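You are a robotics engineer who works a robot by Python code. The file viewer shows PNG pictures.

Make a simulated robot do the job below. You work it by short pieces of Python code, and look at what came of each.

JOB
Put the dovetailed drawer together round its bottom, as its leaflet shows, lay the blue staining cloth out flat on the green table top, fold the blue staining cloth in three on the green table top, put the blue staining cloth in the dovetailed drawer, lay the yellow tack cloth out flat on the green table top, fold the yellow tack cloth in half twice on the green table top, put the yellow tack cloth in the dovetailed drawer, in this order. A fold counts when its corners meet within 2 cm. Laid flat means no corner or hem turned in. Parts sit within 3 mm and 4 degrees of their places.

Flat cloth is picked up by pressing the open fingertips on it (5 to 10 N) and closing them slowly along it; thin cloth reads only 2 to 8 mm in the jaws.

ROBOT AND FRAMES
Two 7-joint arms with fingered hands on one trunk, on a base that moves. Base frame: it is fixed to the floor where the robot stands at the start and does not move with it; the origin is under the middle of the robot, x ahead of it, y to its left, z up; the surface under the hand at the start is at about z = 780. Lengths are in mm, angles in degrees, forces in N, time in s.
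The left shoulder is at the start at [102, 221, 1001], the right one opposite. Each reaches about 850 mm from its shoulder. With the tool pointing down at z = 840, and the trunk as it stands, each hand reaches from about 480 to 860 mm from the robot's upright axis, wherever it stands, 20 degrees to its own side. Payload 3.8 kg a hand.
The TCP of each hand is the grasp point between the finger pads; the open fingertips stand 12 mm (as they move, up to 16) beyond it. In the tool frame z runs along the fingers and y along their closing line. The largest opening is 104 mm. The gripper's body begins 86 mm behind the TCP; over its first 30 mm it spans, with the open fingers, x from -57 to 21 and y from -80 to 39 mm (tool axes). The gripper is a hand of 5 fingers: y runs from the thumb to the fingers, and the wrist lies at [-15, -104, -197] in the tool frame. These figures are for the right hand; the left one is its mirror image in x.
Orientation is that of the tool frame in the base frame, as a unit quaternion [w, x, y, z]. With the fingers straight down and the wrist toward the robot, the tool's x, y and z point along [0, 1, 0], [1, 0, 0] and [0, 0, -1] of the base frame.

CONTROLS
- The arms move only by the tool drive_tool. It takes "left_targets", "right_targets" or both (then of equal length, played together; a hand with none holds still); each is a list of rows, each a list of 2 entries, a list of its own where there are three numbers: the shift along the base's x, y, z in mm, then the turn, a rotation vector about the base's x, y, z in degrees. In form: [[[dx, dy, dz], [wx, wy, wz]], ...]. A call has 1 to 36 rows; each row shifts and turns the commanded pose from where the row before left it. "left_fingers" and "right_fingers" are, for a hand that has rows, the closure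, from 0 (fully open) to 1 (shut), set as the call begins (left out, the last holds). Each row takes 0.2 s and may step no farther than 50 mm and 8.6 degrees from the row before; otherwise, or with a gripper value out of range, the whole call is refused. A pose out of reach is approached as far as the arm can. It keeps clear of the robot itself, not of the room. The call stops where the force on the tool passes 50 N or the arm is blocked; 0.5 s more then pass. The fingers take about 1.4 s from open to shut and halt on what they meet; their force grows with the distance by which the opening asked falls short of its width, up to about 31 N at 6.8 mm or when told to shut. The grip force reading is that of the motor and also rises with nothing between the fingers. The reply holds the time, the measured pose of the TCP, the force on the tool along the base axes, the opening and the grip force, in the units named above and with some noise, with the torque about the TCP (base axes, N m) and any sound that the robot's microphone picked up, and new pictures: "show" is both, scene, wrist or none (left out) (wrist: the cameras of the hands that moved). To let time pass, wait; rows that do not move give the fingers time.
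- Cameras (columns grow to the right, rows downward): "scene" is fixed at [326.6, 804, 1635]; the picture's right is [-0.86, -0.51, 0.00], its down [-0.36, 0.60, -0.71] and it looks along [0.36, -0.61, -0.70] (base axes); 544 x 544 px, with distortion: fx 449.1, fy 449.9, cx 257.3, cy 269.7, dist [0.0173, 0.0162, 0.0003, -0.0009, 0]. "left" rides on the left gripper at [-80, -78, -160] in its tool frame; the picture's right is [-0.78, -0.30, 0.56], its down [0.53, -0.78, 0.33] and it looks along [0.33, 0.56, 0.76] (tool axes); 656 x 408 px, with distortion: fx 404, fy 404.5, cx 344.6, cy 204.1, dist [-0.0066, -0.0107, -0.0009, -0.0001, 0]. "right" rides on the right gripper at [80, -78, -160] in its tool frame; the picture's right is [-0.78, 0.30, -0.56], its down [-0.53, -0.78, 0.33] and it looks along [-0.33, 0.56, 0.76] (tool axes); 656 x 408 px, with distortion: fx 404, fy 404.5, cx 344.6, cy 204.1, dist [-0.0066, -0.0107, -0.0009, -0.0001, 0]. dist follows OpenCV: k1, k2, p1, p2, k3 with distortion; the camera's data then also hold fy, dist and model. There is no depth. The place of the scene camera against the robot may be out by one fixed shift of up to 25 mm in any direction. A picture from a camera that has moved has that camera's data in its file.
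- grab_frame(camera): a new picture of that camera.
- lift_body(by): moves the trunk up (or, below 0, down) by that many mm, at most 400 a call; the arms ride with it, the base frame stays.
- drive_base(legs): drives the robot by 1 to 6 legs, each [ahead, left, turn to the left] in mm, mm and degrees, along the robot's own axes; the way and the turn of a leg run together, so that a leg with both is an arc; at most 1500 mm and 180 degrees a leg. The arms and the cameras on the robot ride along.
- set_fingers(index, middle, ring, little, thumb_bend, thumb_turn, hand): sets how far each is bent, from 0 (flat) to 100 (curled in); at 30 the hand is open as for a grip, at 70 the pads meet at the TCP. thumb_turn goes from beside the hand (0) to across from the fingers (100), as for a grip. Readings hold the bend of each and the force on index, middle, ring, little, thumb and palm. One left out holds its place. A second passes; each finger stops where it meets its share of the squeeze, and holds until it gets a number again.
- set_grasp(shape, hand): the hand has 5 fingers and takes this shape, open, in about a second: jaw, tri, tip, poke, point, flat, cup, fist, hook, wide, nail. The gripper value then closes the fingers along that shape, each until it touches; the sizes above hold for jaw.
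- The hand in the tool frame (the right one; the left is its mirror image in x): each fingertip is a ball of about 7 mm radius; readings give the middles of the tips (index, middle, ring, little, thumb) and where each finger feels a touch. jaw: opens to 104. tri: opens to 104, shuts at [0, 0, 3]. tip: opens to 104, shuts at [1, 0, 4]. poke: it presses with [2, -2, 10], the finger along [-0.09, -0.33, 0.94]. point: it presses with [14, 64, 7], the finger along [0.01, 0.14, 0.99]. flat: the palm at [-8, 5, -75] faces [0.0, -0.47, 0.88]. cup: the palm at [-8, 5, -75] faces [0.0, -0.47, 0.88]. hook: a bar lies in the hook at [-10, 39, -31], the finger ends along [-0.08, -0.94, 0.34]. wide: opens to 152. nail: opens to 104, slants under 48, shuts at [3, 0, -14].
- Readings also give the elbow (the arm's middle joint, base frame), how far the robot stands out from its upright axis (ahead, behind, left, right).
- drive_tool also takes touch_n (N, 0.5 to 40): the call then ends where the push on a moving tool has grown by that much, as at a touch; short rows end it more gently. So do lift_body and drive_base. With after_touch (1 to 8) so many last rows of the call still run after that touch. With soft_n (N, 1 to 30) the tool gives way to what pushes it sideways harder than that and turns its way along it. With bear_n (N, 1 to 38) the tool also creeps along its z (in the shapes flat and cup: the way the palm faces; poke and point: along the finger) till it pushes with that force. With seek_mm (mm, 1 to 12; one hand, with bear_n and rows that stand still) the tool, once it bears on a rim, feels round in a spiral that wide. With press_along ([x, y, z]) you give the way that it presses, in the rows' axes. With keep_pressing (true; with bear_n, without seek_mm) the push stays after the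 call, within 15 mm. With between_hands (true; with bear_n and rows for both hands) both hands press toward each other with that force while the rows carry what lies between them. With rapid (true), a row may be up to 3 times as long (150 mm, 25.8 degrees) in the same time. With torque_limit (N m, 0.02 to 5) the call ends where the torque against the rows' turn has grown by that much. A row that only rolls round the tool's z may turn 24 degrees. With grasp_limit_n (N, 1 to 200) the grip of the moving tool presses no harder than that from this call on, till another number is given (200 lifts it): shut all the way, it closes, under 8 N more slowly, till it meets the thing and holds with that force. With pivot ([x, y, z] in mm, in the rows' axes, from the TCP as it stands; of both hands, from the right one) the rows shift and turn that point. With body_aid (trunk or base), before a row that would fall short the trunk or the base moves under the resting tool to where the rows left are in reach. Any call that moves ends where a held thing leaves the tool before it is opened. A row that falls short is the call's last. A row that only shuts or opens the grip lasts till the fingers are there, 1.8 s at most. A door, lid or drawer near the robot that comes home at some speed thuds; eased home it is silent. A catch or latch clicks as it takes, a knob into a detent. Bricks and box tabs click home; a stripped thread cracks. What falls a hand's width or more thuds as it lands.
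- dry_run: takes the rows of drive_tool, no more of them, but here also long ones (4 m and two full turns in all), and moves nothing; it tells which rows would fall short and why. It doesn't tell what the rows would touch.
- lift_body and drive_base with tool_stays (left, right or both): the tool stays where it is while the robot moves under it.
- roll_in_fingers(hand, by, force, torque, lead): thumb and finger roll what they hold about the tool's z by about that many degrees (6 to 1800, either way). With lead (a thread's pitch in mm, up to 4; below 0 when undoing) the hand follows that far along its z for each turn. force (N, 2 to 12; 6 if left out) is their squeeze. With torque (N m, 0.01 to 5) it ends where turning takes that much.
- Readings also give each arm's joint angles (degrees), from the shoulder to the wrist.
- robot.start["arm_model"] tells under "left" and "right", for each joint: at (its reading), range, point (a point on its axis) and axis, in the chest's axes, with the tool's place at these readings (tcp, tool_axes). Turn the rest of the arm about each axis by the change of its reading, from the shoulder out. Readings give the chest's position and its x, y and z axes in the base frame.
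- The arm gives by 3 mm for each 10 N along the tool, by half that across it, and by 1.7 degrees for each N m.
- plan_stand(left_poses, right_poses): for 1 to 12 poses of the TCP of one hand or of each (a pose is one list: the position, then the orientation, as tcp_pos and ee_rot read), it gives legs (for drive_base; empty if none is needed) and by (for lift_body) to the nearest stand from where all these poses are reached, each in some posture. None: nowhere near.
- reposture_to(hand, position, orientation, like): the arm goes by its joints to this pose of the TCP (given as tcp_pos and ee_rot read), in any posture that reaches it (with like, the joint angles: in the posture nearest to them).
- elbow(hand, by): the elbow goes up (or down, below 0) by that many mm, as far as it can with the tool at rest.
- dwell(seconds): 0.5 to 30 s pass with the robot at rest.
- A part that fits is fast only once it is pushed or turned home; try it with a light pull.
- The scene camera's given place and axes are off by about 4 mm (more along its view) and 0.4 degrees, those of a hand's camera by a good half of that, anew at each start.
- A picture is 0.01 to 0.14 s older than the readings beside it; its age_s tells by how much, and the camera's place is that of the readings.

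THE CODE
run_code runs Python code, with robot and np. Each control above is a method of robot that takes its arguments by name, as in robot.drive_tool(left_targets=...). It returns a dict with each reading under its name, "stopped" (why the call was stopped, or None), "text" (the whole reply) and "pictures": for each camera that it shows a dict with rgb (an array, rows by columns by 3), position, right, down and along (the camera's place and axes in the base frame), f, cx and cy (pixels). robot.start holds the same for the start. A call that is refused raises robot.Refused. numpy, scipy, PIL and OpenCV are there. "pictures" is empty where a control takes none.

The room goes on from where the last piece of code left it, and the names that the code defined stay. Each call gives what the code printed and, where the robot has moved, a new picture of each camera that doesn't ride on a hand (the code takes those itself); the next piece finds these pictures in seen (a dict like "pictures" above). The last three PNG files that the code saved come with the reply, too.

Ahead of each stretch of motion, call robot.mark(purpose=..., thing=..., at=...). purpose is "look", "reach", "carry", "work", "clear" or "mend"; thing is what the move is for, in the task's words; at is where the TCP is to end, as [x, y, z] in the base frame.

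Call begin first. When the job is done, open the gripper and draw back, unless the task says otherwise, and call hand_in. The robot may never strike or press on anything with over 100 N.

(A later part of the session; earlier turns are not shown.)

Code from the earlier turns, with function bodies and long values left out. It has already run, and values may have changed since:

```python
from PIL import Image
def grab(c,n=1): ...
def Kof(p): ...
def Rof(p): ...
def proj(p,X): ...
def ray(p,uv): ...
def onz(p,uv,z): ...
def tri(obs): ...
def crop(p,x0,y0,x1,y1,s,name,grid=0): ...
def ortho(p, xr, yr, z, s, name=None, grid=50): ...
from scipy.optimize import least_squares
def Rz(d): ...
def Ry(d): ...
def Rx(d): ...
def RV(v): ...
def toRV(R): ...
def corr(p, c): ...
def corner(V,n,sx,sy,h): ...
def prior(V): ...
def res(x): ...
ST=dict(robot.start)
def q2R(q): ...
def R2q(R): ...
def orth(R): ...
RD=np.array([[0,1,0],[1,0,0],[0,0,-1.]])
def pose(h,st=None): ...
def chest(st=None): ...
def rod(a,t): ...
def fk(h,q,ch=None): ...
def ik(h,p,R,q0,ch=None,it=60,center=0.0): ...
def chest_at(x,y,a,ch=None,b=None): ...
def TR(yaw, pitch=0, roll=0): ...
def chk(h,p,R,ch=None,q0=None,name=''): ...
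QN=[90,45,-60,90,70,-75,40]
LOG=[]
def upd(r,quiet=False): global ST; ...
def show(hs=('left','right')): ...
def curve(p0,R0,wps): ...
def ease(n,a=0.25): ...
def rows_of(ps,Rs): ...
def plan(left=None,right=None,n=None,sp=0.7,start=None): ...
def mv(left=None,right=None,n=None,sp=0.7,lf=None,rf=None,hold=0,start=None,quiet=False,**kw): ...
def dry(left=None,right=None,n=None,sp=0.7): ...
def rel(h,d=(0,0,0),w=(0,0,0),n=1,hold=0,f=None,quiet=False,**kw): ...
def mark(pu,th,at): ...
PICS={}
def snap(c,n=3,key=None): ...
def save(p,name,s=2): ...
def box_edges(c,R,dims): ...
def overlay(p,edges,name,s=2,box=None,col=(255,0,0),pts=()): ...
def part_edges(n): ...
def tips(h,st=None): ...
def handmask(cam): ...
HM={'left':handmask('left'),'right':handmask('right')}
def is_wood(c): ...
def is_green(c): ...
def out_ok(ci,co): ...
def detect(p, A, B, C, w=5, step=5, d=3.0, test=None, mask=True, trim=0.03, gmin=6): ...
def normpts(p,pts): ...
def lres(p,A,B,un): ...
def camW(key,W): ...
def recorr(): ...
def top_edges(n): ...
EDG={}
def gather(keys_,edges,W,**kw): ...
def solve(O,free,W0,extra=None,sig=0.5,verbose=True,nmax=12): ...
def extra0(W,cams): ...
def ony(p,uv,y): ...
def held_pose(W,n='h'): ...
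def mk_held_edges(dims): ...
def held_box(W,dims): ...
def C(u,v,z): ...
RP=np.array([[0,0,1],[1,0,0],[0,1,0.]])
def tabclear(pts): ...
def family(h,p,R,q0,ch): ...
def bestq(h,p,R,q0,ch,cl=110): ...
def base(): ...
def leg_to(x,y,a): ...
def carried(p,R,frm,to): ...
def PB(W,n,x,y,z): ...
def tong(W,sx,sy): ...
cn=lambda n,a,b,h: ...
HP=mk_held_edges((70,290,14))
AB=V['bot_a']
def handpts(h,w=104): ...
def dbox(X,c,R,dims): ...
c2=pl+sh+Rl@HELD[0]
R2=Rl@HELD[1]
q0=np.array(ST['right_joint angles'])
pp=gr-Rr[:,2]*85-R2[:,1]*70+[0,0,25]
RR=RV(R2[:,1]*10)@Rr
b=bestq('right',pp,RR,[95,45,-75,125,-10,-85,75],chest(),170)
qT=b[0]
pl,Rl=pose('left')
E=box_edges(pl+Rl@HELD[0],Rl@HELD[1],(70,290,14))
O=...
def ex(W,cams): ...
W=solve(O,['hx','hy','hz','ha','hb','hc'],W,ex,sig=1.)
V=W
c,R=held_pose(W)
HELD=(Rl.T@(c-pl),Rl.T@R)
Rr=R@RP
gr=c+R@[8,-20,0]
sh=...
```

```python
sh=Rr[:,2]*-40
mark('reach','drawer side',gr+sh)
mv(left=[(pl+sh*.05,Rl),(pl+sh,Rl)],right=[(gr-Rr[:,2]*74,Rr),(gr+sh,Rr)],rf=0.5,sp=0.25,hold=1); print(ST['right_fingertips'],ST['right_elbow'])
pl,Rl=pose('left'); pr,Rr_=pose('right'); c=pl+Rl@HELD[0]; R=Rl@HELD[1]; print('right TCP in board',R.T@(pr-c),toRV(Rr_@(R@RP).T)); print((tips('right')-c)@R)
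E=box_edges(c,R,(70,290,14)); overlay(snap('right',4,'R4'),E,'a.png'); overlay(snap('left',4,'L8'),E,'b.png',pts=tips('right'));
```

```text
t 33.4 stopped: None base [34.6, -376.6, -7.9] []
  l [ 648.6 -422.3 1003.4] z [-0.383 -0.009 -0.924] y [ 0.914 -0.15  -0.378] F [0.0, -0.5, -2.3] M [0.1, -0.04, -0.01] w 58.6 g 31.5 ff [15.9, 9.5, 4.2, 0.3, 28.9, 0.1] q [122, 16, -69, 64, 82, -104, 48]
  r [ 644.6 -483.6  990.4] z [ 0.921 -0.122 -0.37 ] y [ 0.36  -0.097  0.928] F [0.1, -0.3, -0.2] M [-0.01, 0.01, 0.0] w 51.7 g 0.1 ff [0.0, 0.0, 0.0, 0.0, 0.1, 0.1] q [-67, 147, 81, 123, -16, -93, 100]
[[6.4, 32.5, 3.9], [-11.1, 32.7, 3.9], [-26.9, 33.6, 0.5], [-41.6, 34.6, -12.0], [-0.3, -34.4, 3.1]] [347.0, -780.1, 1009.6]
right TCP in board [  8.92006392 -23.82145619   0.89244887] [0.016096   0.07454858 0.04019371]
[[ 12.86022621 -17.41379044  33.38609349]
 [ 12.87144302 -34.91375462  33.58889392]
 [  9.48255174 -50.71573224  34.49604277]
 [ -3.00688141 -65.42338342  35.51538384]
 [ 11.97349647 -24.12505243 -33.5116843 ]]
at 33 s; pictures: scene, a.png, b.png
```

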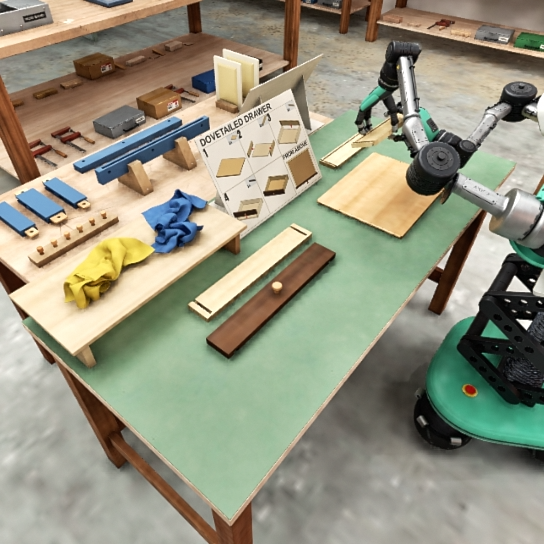

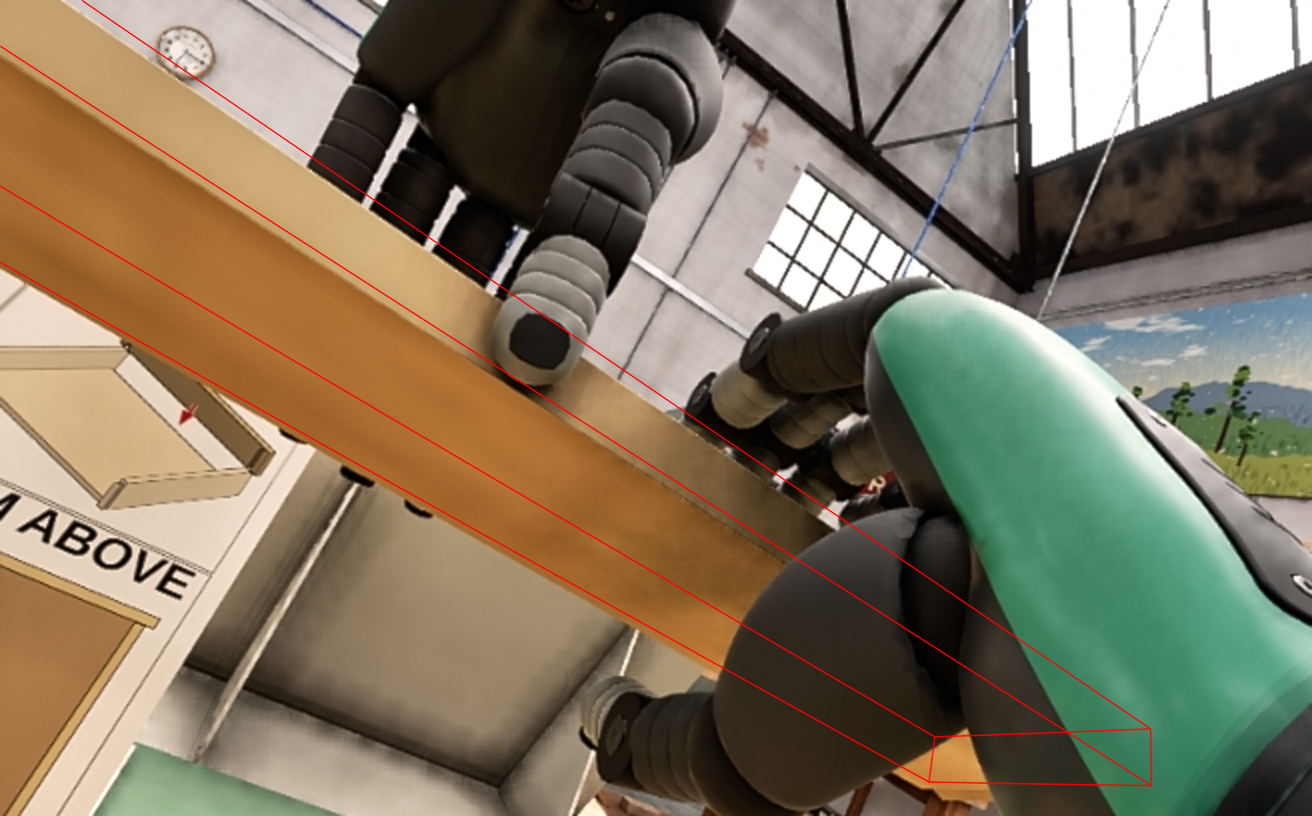

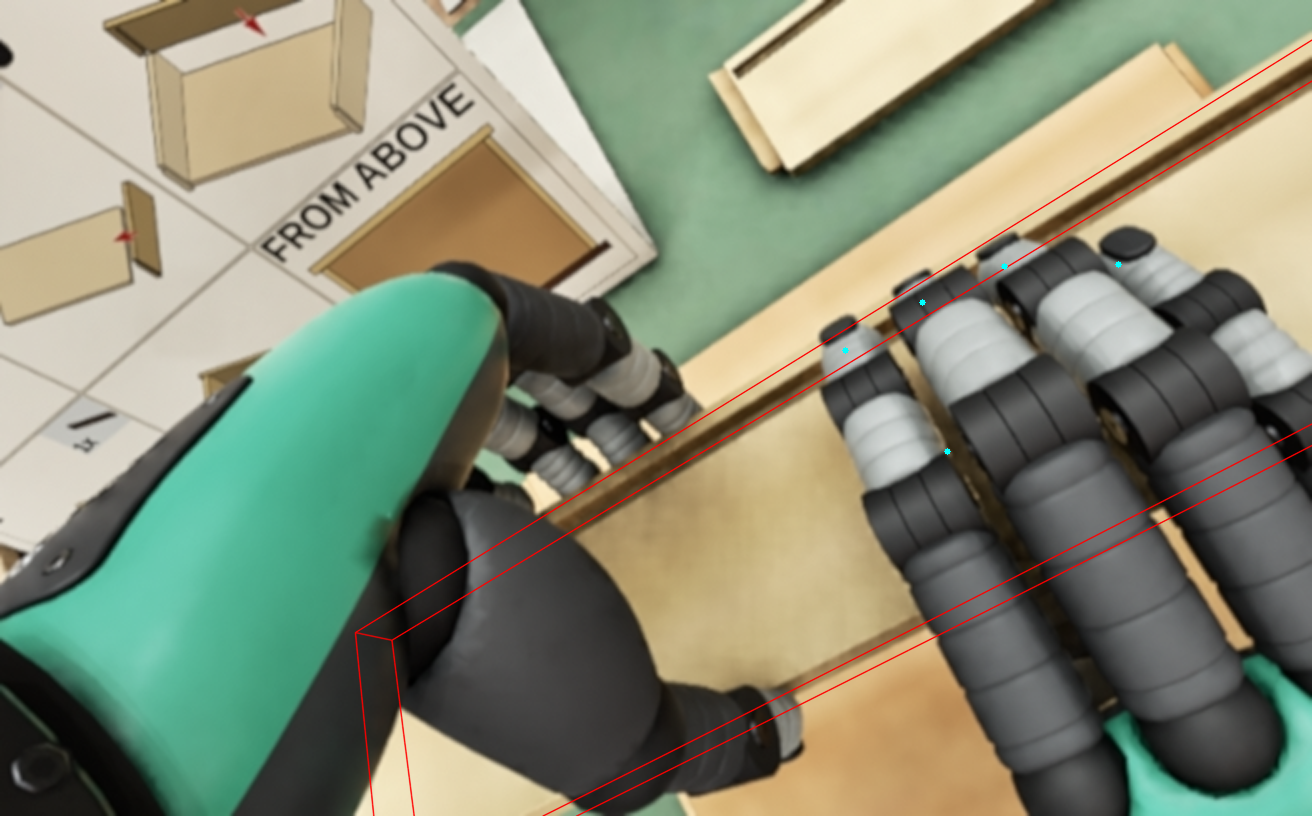

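```python
for k in ['L0','L1','L2','L3','L4','L5','L6','L7','L8','R0','R1','R2','R3','R4']:
    p=PICS[k]; h=p['cam']; pt,Rt=pose(h,p['st']); print(k,(Rt.T@(p['raw']['position']-pt)).round(1),(Rof(p['raw'])@Rt).round(4).ravel())
for i in range(5):
    r=robot.grab_frame(camera='left'); p=r['pictures']['left']; print(p['position'],p['along'],r['taken'])
```

```text
L0 [ -80.4  -78.4 -160.9] [-0.7748 -0.2961  0.5586  0.5356 -0.7768  0.3312  0.3358  0.5559  0.7605]
L1 [ -82.1  -80.5 -160.7] [-0.7758 -0.2965  0.557   0.5353 -0.7766  0.3322  0.3341  0.5558  0.7613]
L2 [ -80.7  -80.5 -160.2] [-0.7756 -0.2965  0.5573  0.5354 -0.7767  0.3318  0.3346  0.5557  0.7612]
L3 [ -81.4  -79.2 -161.5] [-0.7762 -0.2942  0.5577  0.5343 -0.7764  0.3342  0.3347  0.5573  0.7598]
L4 [ -80.6  -77.9 -160.5] [-0.7769 -0.294   0.5569  0.532  -0.7795  0.3307  0.3369  0.5532  0.7619]
L5 [ -80.3  -77.9 -160.6] [-0.776  -0.2977  0.5561  0.5354 -0.777   0.331   0.3334  0.5546  0.7624]
L6 [ -80.8  -79.7 -158.8] [-0.7768 -0.2955  0.5562  0.5335 -0.778   0.3318  0.3347  0.5544  0.7619]
L7 [ -80.9  -81.4 -159.2] [-0.7772 -0.2924  0.557   0.5331 -0.7764  0.3362  0.334   0.5583  0.7594]
L8 [ -81.7  -78.8 -159.1] [-0.7771 -0.2928  0.5572  0.5329 -0.7772  0.3348  0.3349  0.557   0.76  ]
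R0 [  81.8  -78.9 -160.1] [-0.7751  0.298  -0.5571 -0.5368 -0.7757  0.332  -0.3332  0.5564  0.7613]
R1 [  81.9  -76.3 -159. ] [-0.7764  0.293  -0.5579 -0.5333 -0.7771  0.3342 -0.3356  0.5572  0.7596]
R2 [  79.   -77.7 -159.7] [-0.7752  0.297  -0.5575 -0.5355 -0.777   0.3307 -0.335   0.5549  0.7615]
R3 [  80.5  -79.1 -159.6] [-0.7768  0.2941 -0.5568 -0.5338 -0.7767  0.3343 -0.3342  0.5569  0.7603]
R4 [  81.1  -79.6 -160.1] [-0.7768  0.294  -0.557  -0.5337 -0.7767  0.3345 -0.3343  0.5572  0.7602]
[ 626.5 -489.8 1185.5] [ 0.263   0.2408 -0.9343] 
[ 626.5 -489.8 1185.5] [ 0.263   0.2408 -0.9343] 
[ 626.5 -489.8 1185.5] [ 0.263   0.2408 -0.9343] 
[ 626.5 -489.8 1185.5] [ 0.263   0.2408 -0.9343] 
[ 626.5 -489.8 1185.5] [ 0.263   0.2408 -0.9343]
at 33 s; pictures: none, as the robot has not moved
```

```python
r=rel('right',n=1,hold=1,f=1.0); print(ST.get('right_touch'),ST['right_fingertips']); show(['left'])
save(snap('left',3,'L9'),'a.png')
if ST['right_finger_force']>20:
    mark('clear','drawer side',pl-Rl[:,2]*60+Rz(AB)@[0,40,0])
    r=rel('left',n=1,hold=1,f=0.15); show(['right'])
    pl,Rl=pose('left')
    mv(left=[(pl-Rl[:,2]*35,Rl),(pl-Rl[:,2]*60+Rz(AB)@[0,60,0],Rl)],sp=.5)
    save(snap('right',4,'R5'),'b.png'); save(snap('left',4,'L10'),'c.png'); print(ST.get('right_touch'))
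```

```text
t 36.0 stopped: None base [34.6, -376.6, -7.9] []
  r [ 644.3 -483.9  990.1] z [ 0.922 -0.121 -0.368] y [ 0.359 -0.093  0.929] F [-0.4, -1.5, 0.1] M [-0.1, 0.05, 0.0] w 7.7 g 30.7 ff [16.7, 6.2, 3.8, 2.0, 29.3, 0.1] q [-67, 147, 81, 123, -16, -93, 100]
[[6.4, 6.3, 3.6], [-10.8, 4.9, 2.9], [-26.7, 4.2, 0.5], [-44.0, 4.4, -12.4], [0.8, -7.8, 3.2]] [[6.1, 10.2, 4.0], [-11.0, 10.3, 2.8], [-27.1, 9.6, -0.4], [-43.4, 6.8, -11.7], [1.0, -12.9, 3.0]]
t 36.0 stopped: None base [34.6, -376.6, -7.9] []
  l [ 649.1 -422.8 1002. ] z [-0.382 -0.008 -0.924] y [ 0.915 -0.147 -0.377] F [0.5, 1.0, -1.8] M [0.17, -0.04, -0.02] w 58.6 g 31.2 ff [16.2, 9.5, 3.9, 1.7, 29.0, 0.0] q [123, 16, -70, 64, 82, -105, 48]
t 37.7 stopped: None base [34.6, -376.6, -7.9] []
  l [ 648.7 -422.7 1001.6] z [-0.38  -0.013 -0.925] y [ 0.915 -0.151 -0.373] F [-0.8, 0.4, 0.3] M [0.0, 0.0, 0.03] w 92.3 g 0.1 ff [0.1, 0.0, 0.0, 0.0, 0.1, 0.0] q [122, 16, -69, 64, 82, -104, 48]
t 37.7 stopped: None base [34.6, -376.6, -7.9] []
  r [ 644.4 -483.6  990.2] z [ 0.922 -0.123 -0.368] y [ 0.358 -0.095  0.929] F [0.2, 1.2, 0.0] M [-0.04, 0.03, -0.01] w 6.0 g 30.9 ff [16.7, 5.8, 4.3, 0.3, 29.1, 0.1] q [-67, 147, 81, 123, -16, -93, 100]
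t 39.4 stopped: None base [34.6, -376.6, -8.0] []
  l [ 679.9 -362.2 1058.8] z [-0.38  -0.013 -0.925] y [ 0.915 -0.151 -0.373] F [0.4, -0.3, 0.0] M [-0.02, 0.0, -0.03] w 92.0 g 0.1 ff [0.1, 0.0, 0.1, 0.1, 0.1, 0.0] q [130, 16, -71, 50, 84, -107, 35]
[[5.8, 6.0, 3.5], [-11.3, 3.5, 2.1], [-27.0, 2.6, 0.1], [-42.0, 1.0, -11.6], [1.2, -9.4, 2.4]]
at 39 s; pictures: scene, a.png, b.png, c.png
```

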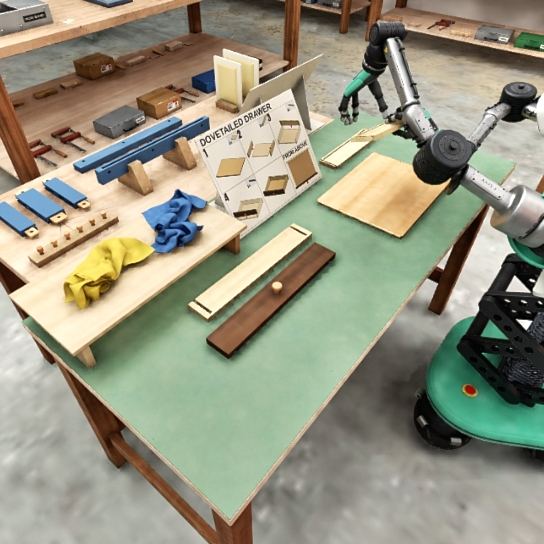

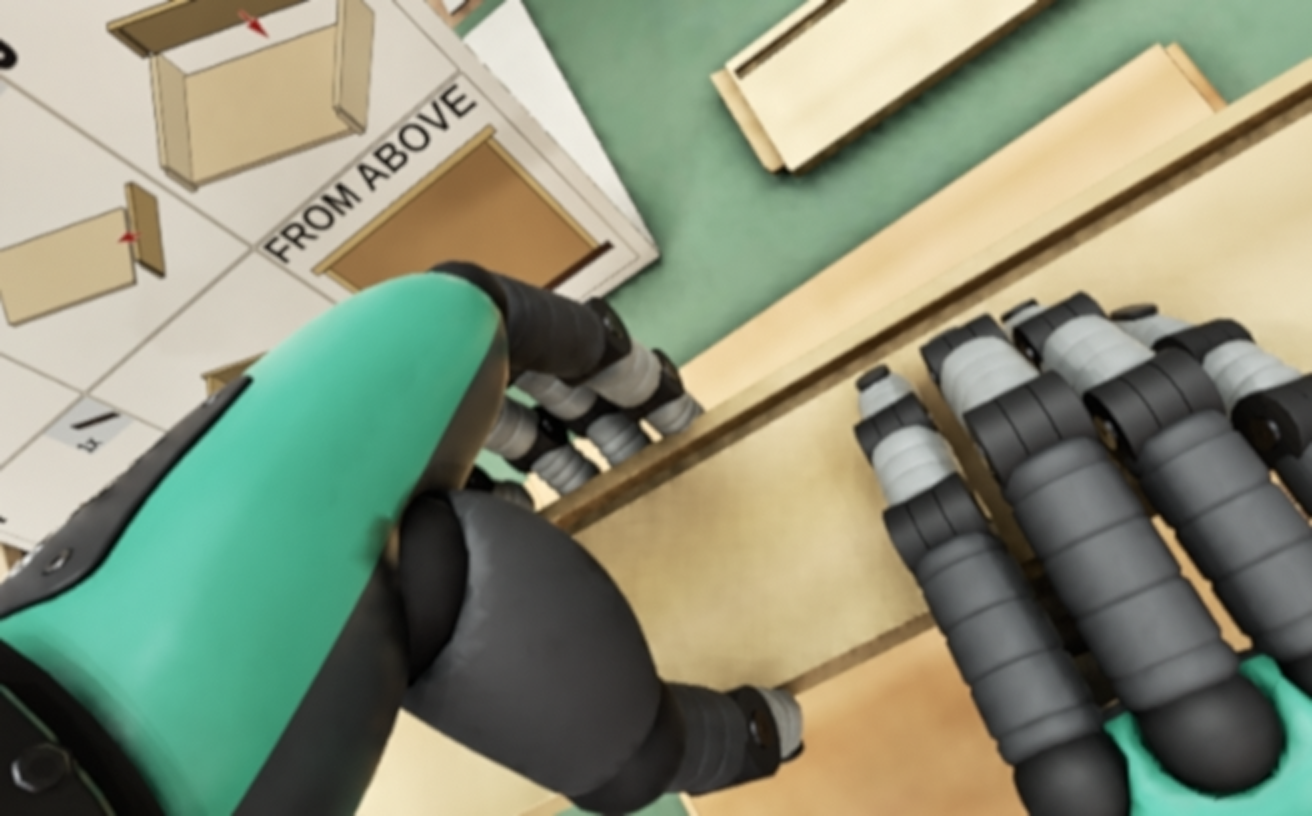

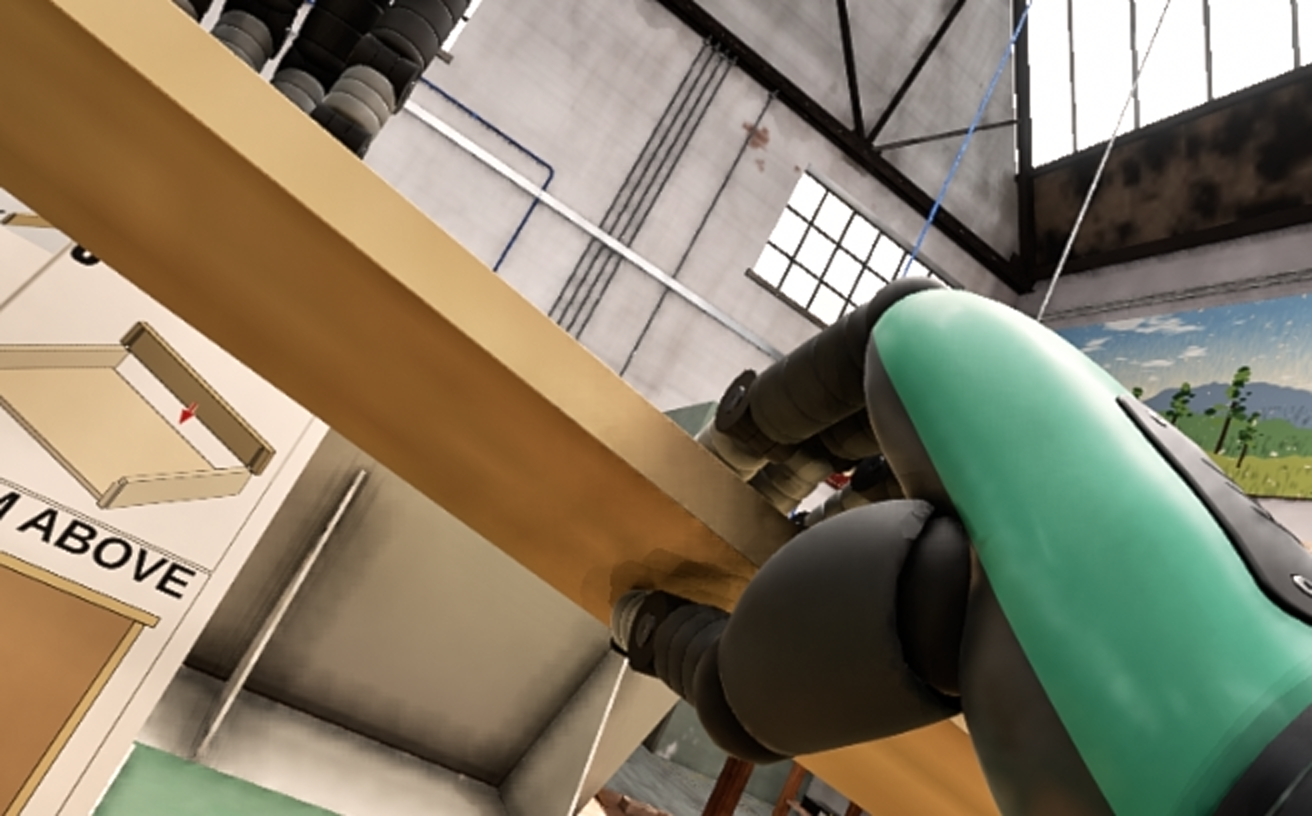

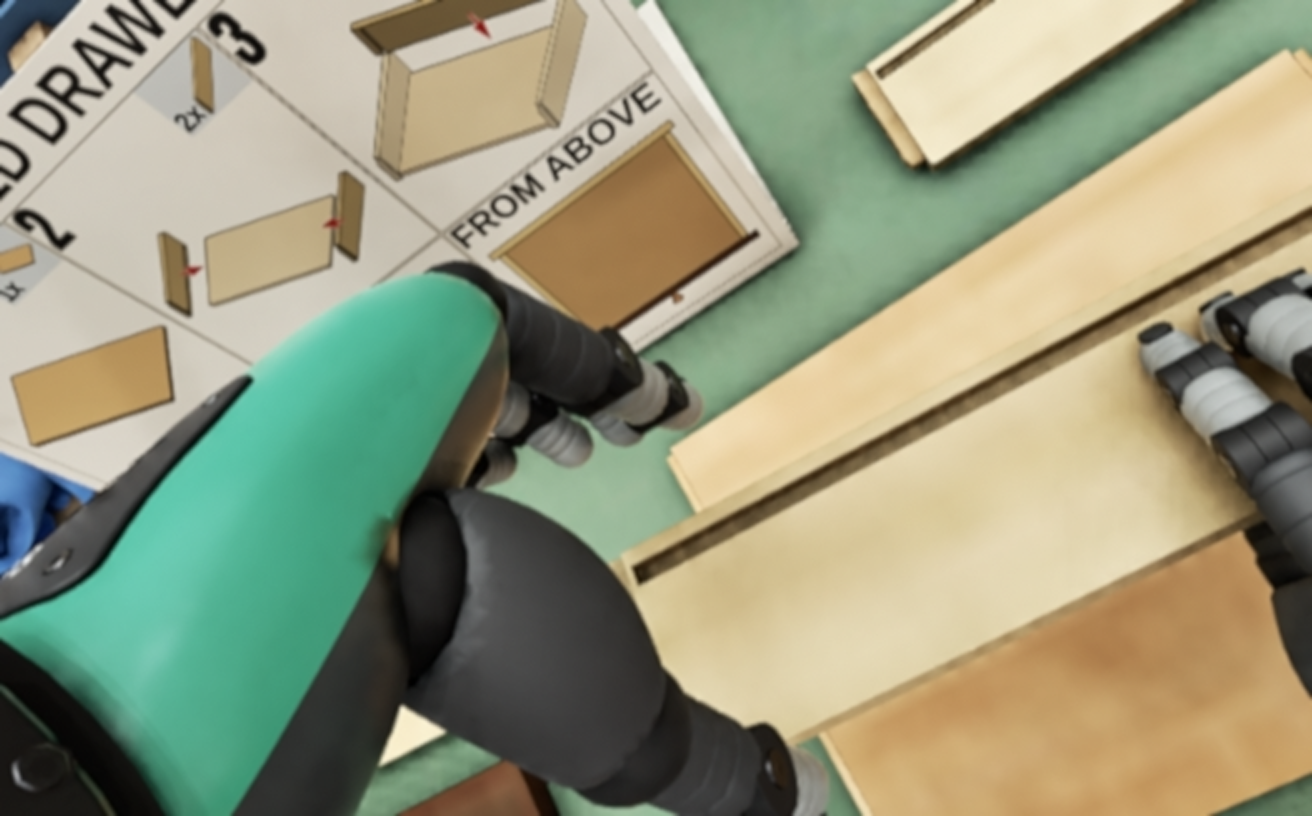

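```python
MNT={}
for h,s in (('left',-1),('right',1)):
    Ms=[Rof(p['raw'])@pose(h,p['st'])[1] for p in PICS.values() if p['cam']==h]
    MNT[h]=(np.array([80.5*s,-78.4,-160.1]),orth(np.mean(Ms,0)))
def tool_of(p):
    # tool pose that goes with a wrist picture's camera data
    t,M=MNT[p['cam']]; R=orth(Rof(p['raw'])).T@M; return p['raw']['position']-R@t,R
anyedge=lambda a,b: is_wood(a) and np.abs(a-b).sum()>25
def fitobj(c0,R0_,specs,pts=(),prior=None,w=6,camsig=(0.6,0.12),ref=None,verbose=True,passes=2,extra=None):
    """specs: (key,A,B,Cin,test) in object coords; pts: (key,X,uv[,sig]). ref picture is taken as exact."""
    ks=sorted({s[0] for s in specs}|{s[0] for s in pts}); ref=ref or ks[0]; oth=[k for k in ks if k!=ref]
    x=np.zeros(6+6*len(oth))
    def un(x):
        cams={ref:PICS[ref]}
        for i,k in enumerate(oth): cams[k]=corr(PICS[k],x[6+6*i:12+6*i])
        return c0+R0_@x[:3],R0_@RV(x[3:6]),cams
    for ps in range(passes):
        c,R,cams=un(x); O=[]
        for s in specs:
            k,A,B,Ci=s[:4]; A,B,Ci=[np.array(a,float) for a in (A,B,Ci)]
            q=detect(cams[k],c+R@A,c+R@B,c+R@Ci,w=w if ps==0 else 2.5,test=s[4] if len(s)>4 else anyedge,gmin=3,d=2.5)
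            if len(q)>=2: O.append((k,A,B,normpts(PICS[k],q)))
        sg=2. if ps<passes-1 else .5
        def f(x):
            c,R,cams=un(x); r=[]
            for k,A,B,u in O:
                d=lres(cams[k],c+R@A,c+R@B,u)/sg; r.append(np.sign(d)*np.sqrt(2*np.log1p(d*d/2))*min(1,np.sqrt(8/len(d))))
            for s in pts: r.append((proj(cams[s[0]],c+R@np.array(s[1],float))[0]-s[2])/(s[3] if len(s)>3 else .6))
            r.append(x[:6]/np.array(prior or (10,10,10,5,5,5)))
            for i,k in enumerate(oth): r.append(x[6+6*i:12+6*i]/np.repeat(camsig if PICS[k]['cam']!='scene' else (1.5,.05),3))
            if extra: r.append(np.array(extra(c,R,cams),float))
            return np.concatenate(r)
        s_=least_squares(f,x); x=s_.x
    c,R,cams=un(x)
    if verbose:
        print('shift',x[:6].round(2),'sd',np.sqrt(np.diag(np.linalg.inv(s_.jac.T@s_.jac)))[:6].round(2),'cams',x[6:].round(2))
        print([(k,len(u),round(float(np.median(lres(cams[k],c+R@A,c+R@B,u))),1)) for k,A,B,u in O],[(proj(cams[s[0]],c+R@np.array(s[1],float))[0]-s[2]).round(1).tolist() for s in pts])
    return c,R,cams
def WE(key,names,L=145,t=7,test=None):
    D={'ti':(-35,t),'to':(-35,-t),'bi':(35,t),'bo':(35,-t),'g1':(29.6,t),'g2':(22.7,t)}; out=[]
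    for n in names.split():
        n,_,side=n.partition(':'); x,z=D[n]
        Ci={'g1':(35,0,z),'g2':(-35,0,z)}.get(n,(x,0,0) if side=='e' else (0,0,z))
        out.append((key,(x,-L,z),(x,L,z),Ci,test or anyedge))
    return out
pr,Rr_=tool_of(PICS['R5']); Rb=Rr_@RV([0,0,6.5])@RP.T; cb=pr+Rr_@[0,-2,0]-Rb@[8,-23,0]
c,R,cams=fitobj(cb,Rb,WE('R5','ti:e to:e bo')+WE('L10','g1 g2 ti'),[('L10',(35,145,7),(310,277.5),1),('L10',(29.6,143,7),(316.3,284),1)],w=14,ref='R5',passes=3)
HELD=(Rr_.T@(c-pr),Rr_.T@R); print(R.T@(pr-c),toRV(HELD[1]@RP))
overlay(cams['R5'],box_edges(c,R,(70,290,14)),'a.png'); overlay(cams['L10'],box_edges(c,R,(70,290,14)),'b.png');
```

```text
shift [ 2.7   1.14 -1.64 -0.12 -0.57  0.74] sd [0.55 0.94 0.3  0.09 0.14 0.12] cams [-0.39 -0.74  0.11  0.12 -0.08 -0.02]
[('R5', 52, -1.1), ('R5', 74, 0.2), ('R5', 67, 0.0), ('L10', 67, -0.0), ('L10', 66, 0.0), ('L10', 43, -0.0)] [[0.0, -0.7], [-1.0, -1.1]]
[  5.02465607 -23.98745198   3.52687659] [-0.60863148  0.71068325  6.38296586]
at 39 s; pictures: a.png, b.png
```

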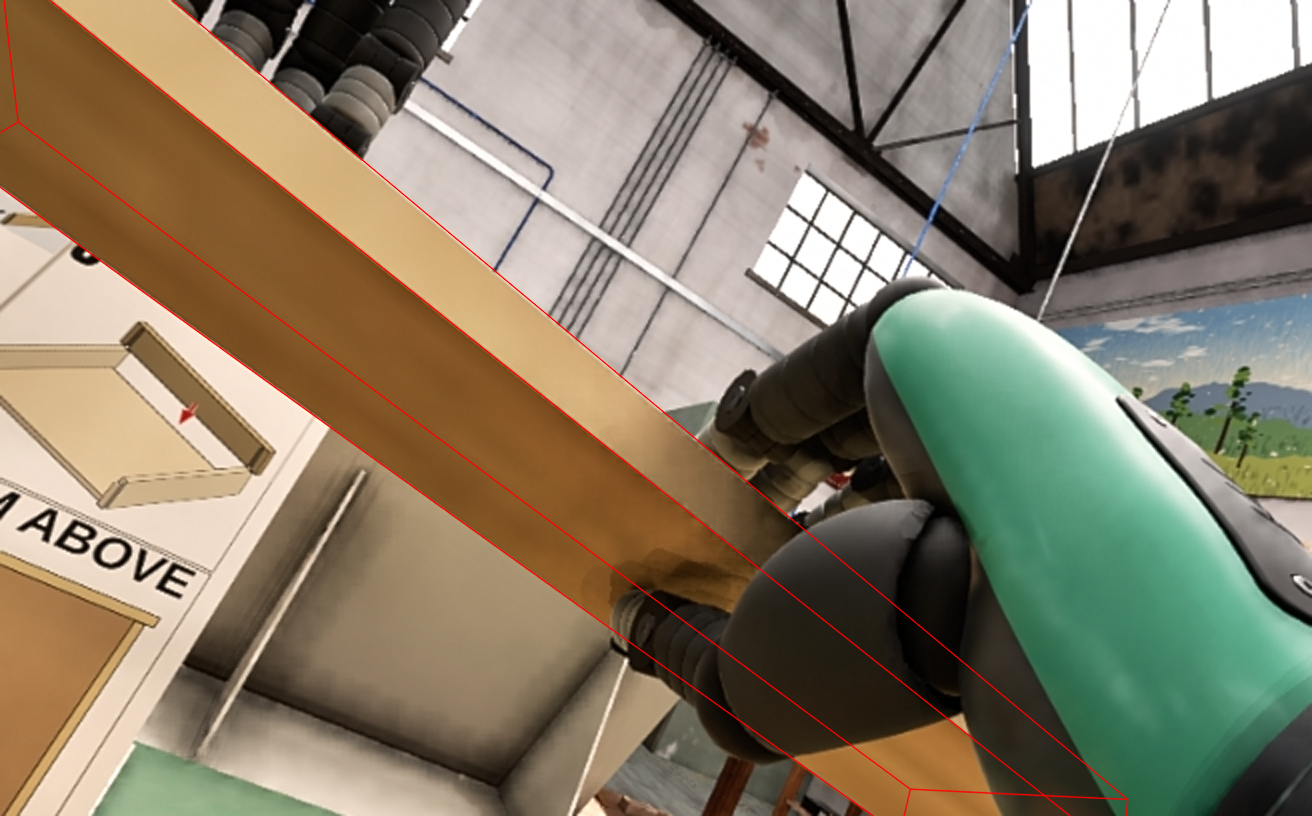

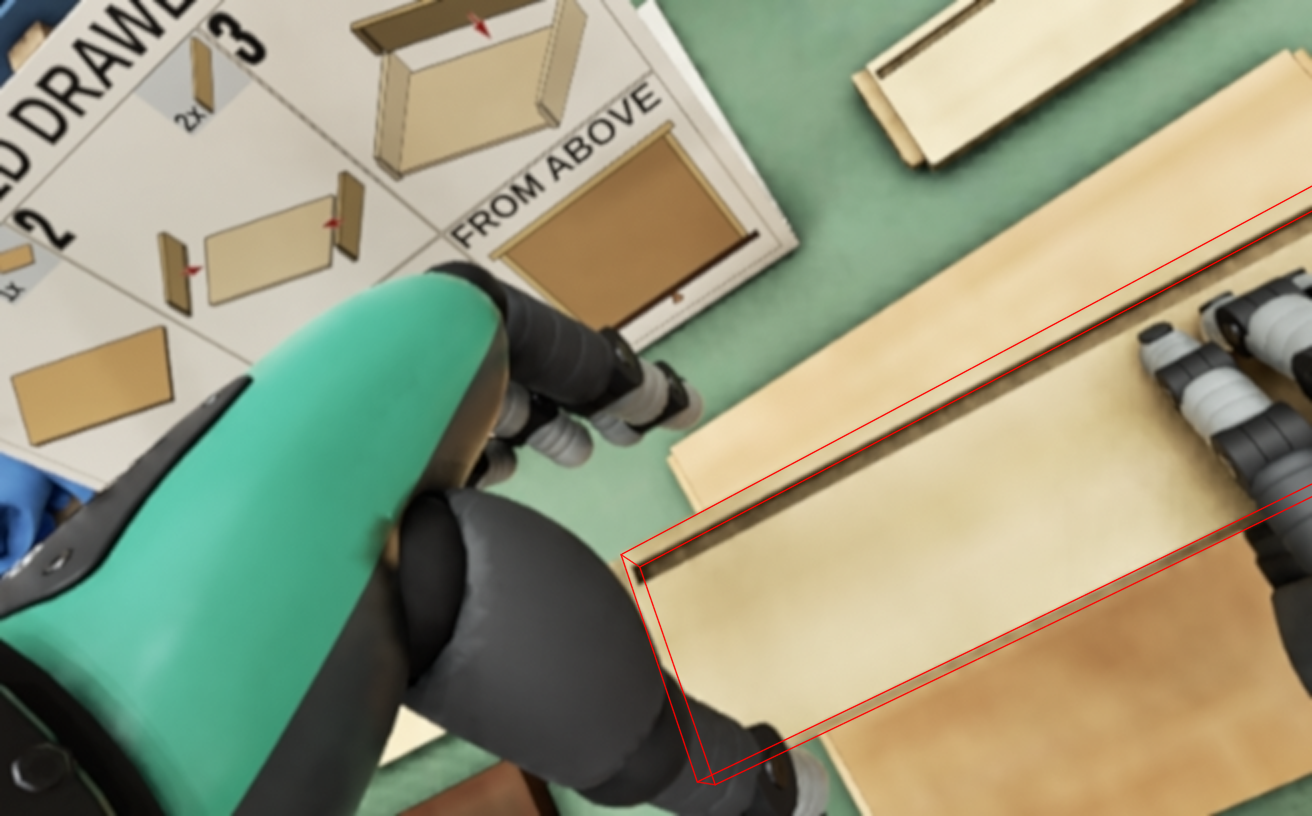

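```python
def cam_at(h,p,R):
    t,M=MNT[h]; src=[q for q in PICS.values() if q['cam']==h][0]
    q={k:src[k] for k in('f','fy','cx','cy','dist','cam')}; q['position']=p+R@t; q['right'],q['down'],q['along']=M@R.T; return q
def vis(h,p,R,X,m=12):
    q=cam_at(h,p,R); X=np.atleast_2d(X); uv=proj(q,X); Xc=(X-q['position'])@Rof(q).T
    ok=(uv[:,0]>m)&(uv[:,0]<656-m)&(uv[:,1]>m)&(uv[:,1]<408-m)&(Xc[:,2]>0.6*np.linalg.norm(Xc,axis=1))
    return np.array([o and not HM[h][int(u[1]),int(u[0])] for o,u in zip(ok,uv)]),uv
def wallpose(side,gap=0,du=0,dz=0):
    s=-1 if side=='R' else 1   # v sign
    zb=Rz(AB)@[0,-s,0]; xb=np.array([0,0,-1.]); Rb=np.c_[xb,np.cross(zb,xb),zb]
    return C(du,s*(192+gap),780.3+35+dz),Rb
def hand_for(cb,Rb,H=None):
    H=H or HELD; R=Rb@H[1].T; return cb-R@H[0],R
X=np.array([C(-145,-190,790),C(145,-190,790),C(-145,-200,850),C(-70,-190,790)])
for u in (-100,-60,-20):
  for v in (-50,0):
    for yaw in (-50,-70,-90):
      for pit in (0,15):
        p_=C(u,v,803); R_=TR(AB+yaw,pit); ok,uv=vis('left',p_,R_,X)
        if ok[0]:
            q,e,a,mg,pts=ik('left',p_,R_,QN,chest(),center=.3); print(u,v,yaw,pit,ok,uv.round(0).tolist(),round(e),round(mg))
pw,Rw=hand_for(*wallpose('R',16,0,6))
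dry(right=[(pw+[0,0,90]+Rz(AB)@[0,-10,0],Rw),(pw,Rw)])
```

```text
-100 -50 -50 0 [ True  True False  True] [[511.0, 31.0], [193.0, 84.0], [478.0, -89.0], [386.0, 51.0]] 0 23
-100 -50 -50 15 [ True  True False  True] [[526.0, 61.0], [248.0, 127.0], [485.0, -51.0], [413.0, 88.0]] 0 14
-100 -50 -70 0 [ True False False  True] [[424.0, 35.0], [140.0, 172.0], [371.0, -60.0], [321.0, 85.0]] 0 29
-100 -50 -70 15 [ True False False  True] [[448.0, 72.0], [190.0, 201.0], [398.0, -16.0], [354.0, 119.0]] 0 22
-100 -50 -90 0 [ True False False  True] [[351.0, 62.0], [99.0, 273.0], [287.0, -13.0], [270.0, 130.0]] 0 37
-100 -50 -90 15 [ True False  True False] [[382.0, 99.0], [137.0, 288.0], [327.0, 28.0], [304.0, 159.0]] 0 33
-100 0 -70 15 [ True False False  True] [[447.0, 28.0], [206.0, 164.0], [402.0, -55.0], [361.0, 76.0]] 0 19
-100 0 -90 0 [ True False False  True] [[330.0, 22.0], [101.0, 228.0], [270.0, -51.0], [257.0, 87.0]] 0 33
-100 0 -90 15 [ True False False  True] [[369.0, 69.0], [148.0, 249.0], [319.0, 5.0], [300.0, 125.0]] 0 31
-60 -50 -50 0 [ True  True False  True] [[603.0, 16.0], [218.0, 79.0], [592.0, -127.0], [446.0, 41.0]] 0 32
-60 -50 -50 15 [ True  True False  True] [[612.0, 41.0], [269.0, 122.0], [580.0, -94.0], [467.0, 75.0]] 0 22
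-60 -50 -70 15 [ True False False  True] [[511.0, 41.0], [213.0, 189.0], [465.0, -61.0], [400.0, 96.0]] 0 31
-60 -50 -90 0 [ True False False  True] [[401.0, 20.0], [125.0, 251.0], [343.0, -67.0], [311.0, 95.0]] 0 43
-60 -50 -90 15 [ True False False  True] [[430.0, 62.0], [163.0, 268.0], [376.0, -16.0], [344.0, 128.0]] 0 43
-60 0 -90 15 [ True False False  True] [[410.0, 36.0], [172.0, 229.0], [362.0, -35.0], [336.0, 96.0]] 0 40
-20 -50 -90 15 [ True False False  True] [[482.0, 22.0], [191.0, 246.0], [432.0, -65.0], [388.0, 94.0]] 0 49
28 rows; every row is in reach
right fingertips at the last pose, as now bent (base frame): [[594.0, -647.0, 813.0], [611.0, -649.0, 814.0], [628.0, -651.0, 817.0], [643.0, -653.0, 830.0], [598.0, -671.0, 814.0]]
at 39 s; pictures: scene
```

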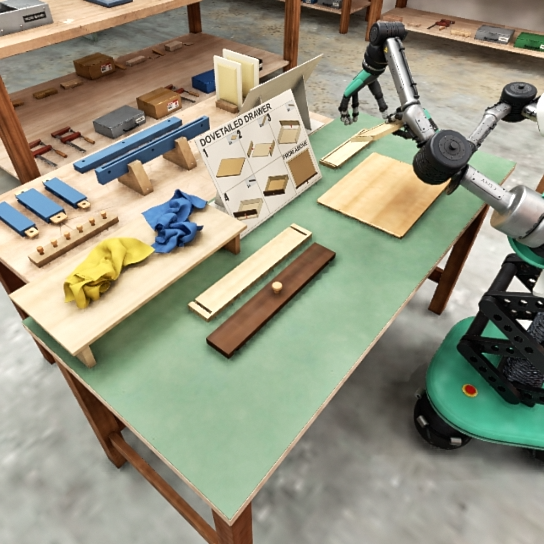

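```python
pl,Rl=pose('left'); pH=C(-70,-55,812); RH=TR(AB-54,8)
wl=[(pl+Rz(AB)@[-20,15,-10],RV([0,0,-8])@Rl),(C(-50,10,930),TR(AB-40,3)),(pH,RH)]
pw,Rw=hand_for(*wallpose('R',18,0,8))
wr=[(pw+[0,0,90]+Rz(AB)@[0,10,0],RV([0,0,-8])@Rw),(pw,Rw)]
out,tj=plan(wl,wr,sp=.65); m=[]
for a,Ra,b,Rb_ in zip(*tj['left'],*tj['right']):
    XL=a+handpts('left',90)@Ra.T; XR=b+handpts('right',10)@Rb_.T; cc=b+Rb_@HELD[0]; RR=Rb_@HELD[1]
    m.append((round(dbox(XL,cc,RR,(70,308,14)).min()),round(np.linalg.norm(XL[:,None]-XR[None],axis=2).min()),round(min(e[0][2] for e in box_edges(cc,RR,(70,308,14))+[(x[1],x[0]) for x in box_edges(cc,RR,(70,308,14))]))))
print(m); r=dry(wl,wr,sp=.65)
if 'every row' in r['text'] and min(a for a,b,c_ in m)>35 and min(b for a,b,c_ in m)>55:
    mark('carry','drawer side',hand_for(*wallpose('R'))[0])
    mv(wl,wr,sp=.65,lf=0.9,hold=2); print(ST.get('right_touch'))
    pr,Rr_=pose('right'); E=box_edges(pr+Rr_@HELD[0],Rr_@HELD[1],(70,290,14))+part_edges('bot')
    overlay(snap('right',4,'R6'),E,'a.png'); overlay(snap('left',4,'L11'),E,'b.png');
```

```text
[(43, 123, 950), (44, 127, 951), (46, 135, 953), (48, 145, 955), (48, 152, 958), (51, 158, 961), (55, 163, 963), (61, 165, 954), (67, 166, 946), (74, 165, 938), (80, 163, 930), (86, 157, 923), (91, 151, 916), (96, 145, 910), (97, 139, 905), (98, 134, 900), (99, 129, 895), (100, 125, 892), (102, 123, 888), (104, 120, 885), (105, 118, 883), (105, 117, 881), (105, 115, 879), (104, 115, 874), (102, 110, 853), (101, 105, 830), (99, 99, 810), (98, 94, 796), (97, 91, 788)]
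28 rows; every row is in reach
left fingertips at the last pose, as now bent (base frame): [[545.0, -542.0, 812.0], [560.0, -538.0, 814.0], [575.0, -531.0, 818.0], [586.0, -520.0, 834.0], [502.0, -453.0, 801.0]]
right fingertips at the last pose, as now bent (base frame): [[594.0, -650.0, 815.0], [611.0, -651.0, 816.0], [628.0, -653.0, 820.0], [643.0, -655.0, 832.0], [598.0, -673.0, 816.0]]
t 45.7 stopped: None base [34.6, -376.6, -7.9] []
  l [ 526.2 -499.2  811. ] z [ 0.066 -0.123 -0.99 ] y [ 0.473 -0.87   0.14 ] F [0.7, 0.0, 0.2] M [0.01, 0.01, 0.03] w 10.5 g 0.0 ff [0.0, 0.0, 0.1, 0.1, 0.1, 0.0] q [96, 38, -77, 119, 62, -59, 30]
  r [ 599.2 -658.7  819.6] z [ 0.014 -0.004 -1.   ] y [ 0.03   1.    -0.004] F [0.3, -0.2, 0.1] M [-0.02, -0.08, 0.0] w 6.0 g 31.0 ff [16.4, 5.8, 6.8, 0.5, 29.5, 0.0] q [-50, 133, 62, 77, 143, -71, -80]
[[6.1, 6.2, 4.0], [-10.0, 3.7, 2.8], [-26.8, 3.3, 0.4], [-42.2, 0.9, -12.7], [0.1, -8.8, 2.9]]
at 46 s; pictures: scene, a.png, b.png
```

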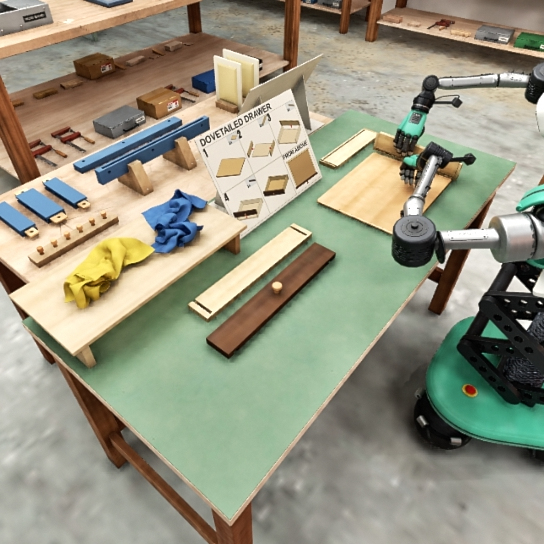

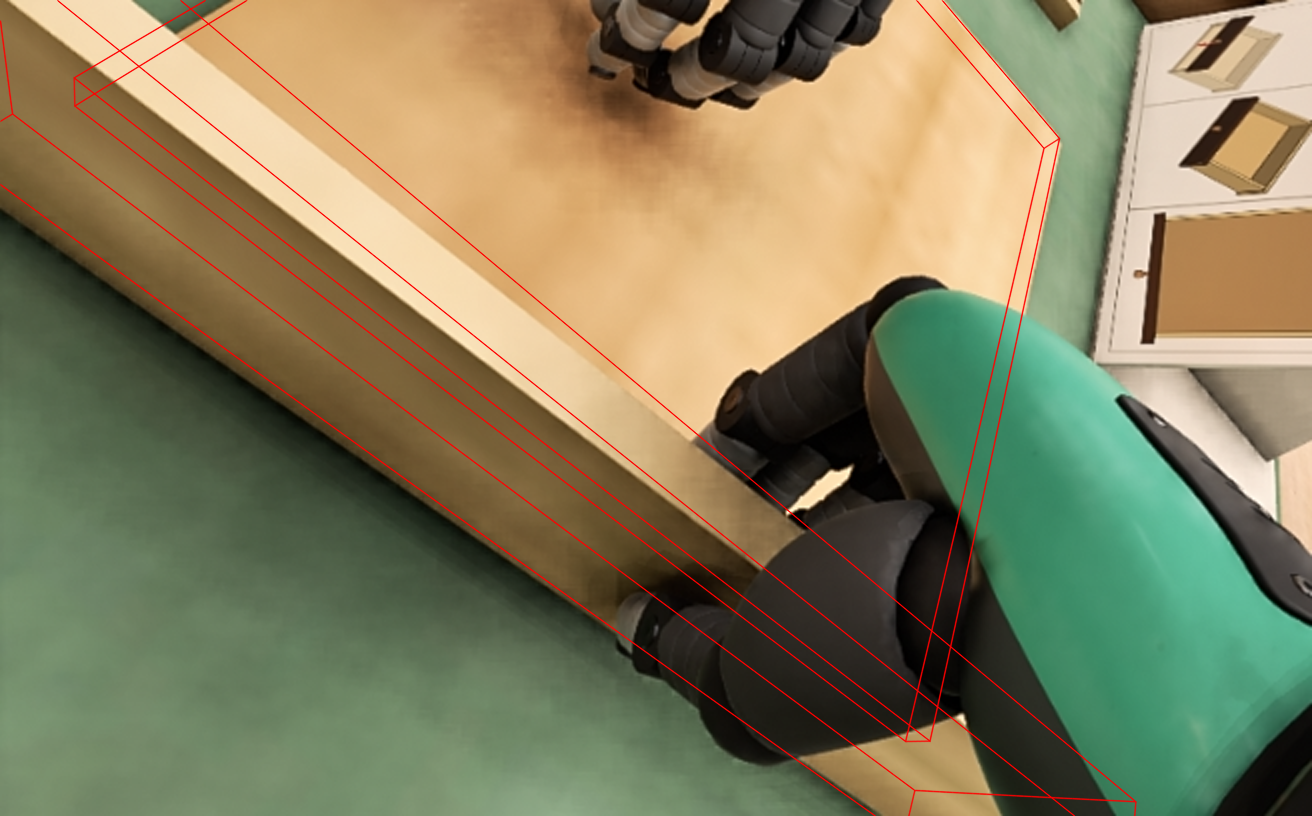

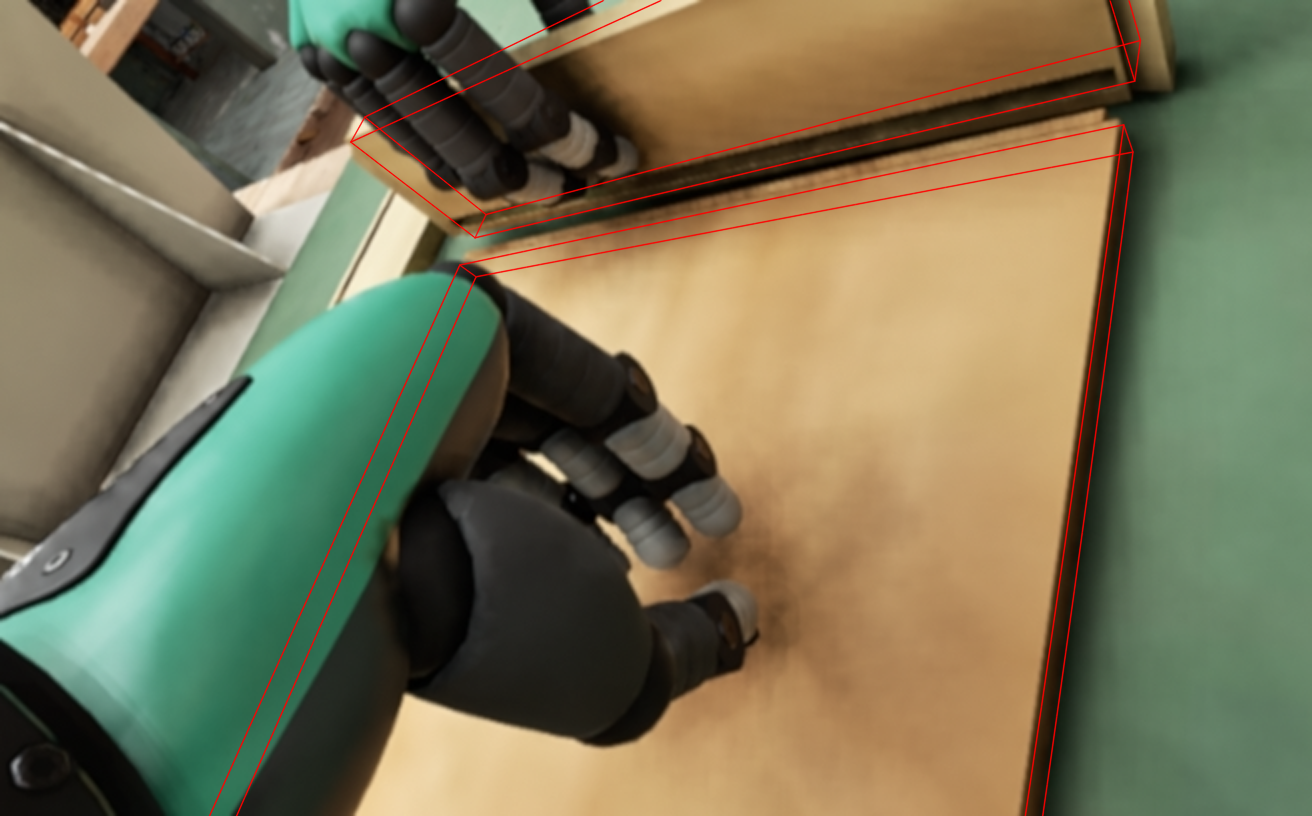

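```python
mark('work','drawer bottom',pose('left')[0]-[0,0,9])
r=rel('left',(0,0,-12),n=5,touch_n=3); print(ST.get('left_touch'),tips('left').round(1))
r=rel('left',n=3,bear_n=12,press_along=[0,0,-1],keep_pressing=True); print(r['text'].split('\n')[-2:])
mark('carry','drawer side',hand_for(*wallpose('R'))[0])
r=rel('right',(0,0,-11)+Rz(AB)@[0,5,0],n=7,touch_n=4.5); print(ST.get('right_touch'))
pr,Rr_=pose('right'); E=box_edges(pr+Rr_@HELD[0],Rr_@HELD[1],(70,290,14))+part_edges('bot')
overlay(snap('right',4,'R7'),E,'a.png'); overlay(snap('left',6,'L12'),E,'b.png');
a=crop(PICS['L12'],510,0,610,90,7,'c.png',10); b=crop(PICS['L12'],165,55,265,145,7,'c.png',10); Image.fromarray(np.hstack([b,a])).save('c.png')
```

```text
t 47.2 stopped: stopped in row 5 (left hand): the force on the tool changed by as much as was asked; the commanded pose now lies on the row's line, as far along as the tool got base [34.6, -376.6, -7.9] []
  l [ 525.4 -498.4  806. ] z [ 0.066 -0.123 -0.99 ] y [ 0.473 -0.87   0.14 ] F [-0.1, 0.5, 2.9] M [0.01, 0.05, 0.0] w 9.9 g 0.1 ff [0.0, 0.0, 0.0, 0.1, 2.8, 0.0] q [95, 38, -77, 119, 61, -58, 30]
[None, None, None, None, [-4.0, -15.9, 11.8]] [[ 525.6 -512.5  803.5]
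 [ 541.1 -503.5  804.1]
 [ 555.1 -496.9  807.7]
 [ 568.9 -489.7  820.1]
 [ 519.9 -487.9  800.1]]
t 48.3 stopped: None base [34.6, -376.6, -7.9] []
  l [ 526.4 -498.   804.9] z [ 0.069 -0.125 -0.99 ] y [ 0.473 -0.87   0.142] F [-0.1, 1.6, 9.7] M [0.12, 0.1, -0.01] w 11.6 g 0.1 ff [0.1, 0.0, 0.0, 0.1, 10.1, 0.1] q [95, 38, -77, 119, 61, -58, 30]
['chest position: [100.2, -386.9, 1007.8]', 'chest axes: [[0.9346, -0.1288, -0.3316], [0.1365, 0.9906, -0.0002], [0.3285, -0.0451, 0.9434]]']
t 49.9 stopped: None base [34.6, -376.7, -8.0] []
  r [ 599.4 -655.4  810.3] z [ 0.01  -0.004 -1.   ] y [ 0.032  0.999 -0.004] F [-0.7, -1.6, 2.8] M [-0.02, 0.06, 0.03] w 6.0 g 30.7 ff [16.3, 5.7, 4.5, 1.0, 29.6, 0.0] q [-51, 134, 62, 77, 143, -70, -80]
[[6.7, 6.1, 4.2], [-10.4, 3.3, 2.7], [-27.0, 3.0, -1.4], [-41.2, 2.9, -12.3], [-0.9, -9.5, 3.0]]
at 50 s; pictures: scene, a.png, b.png, c.png
```

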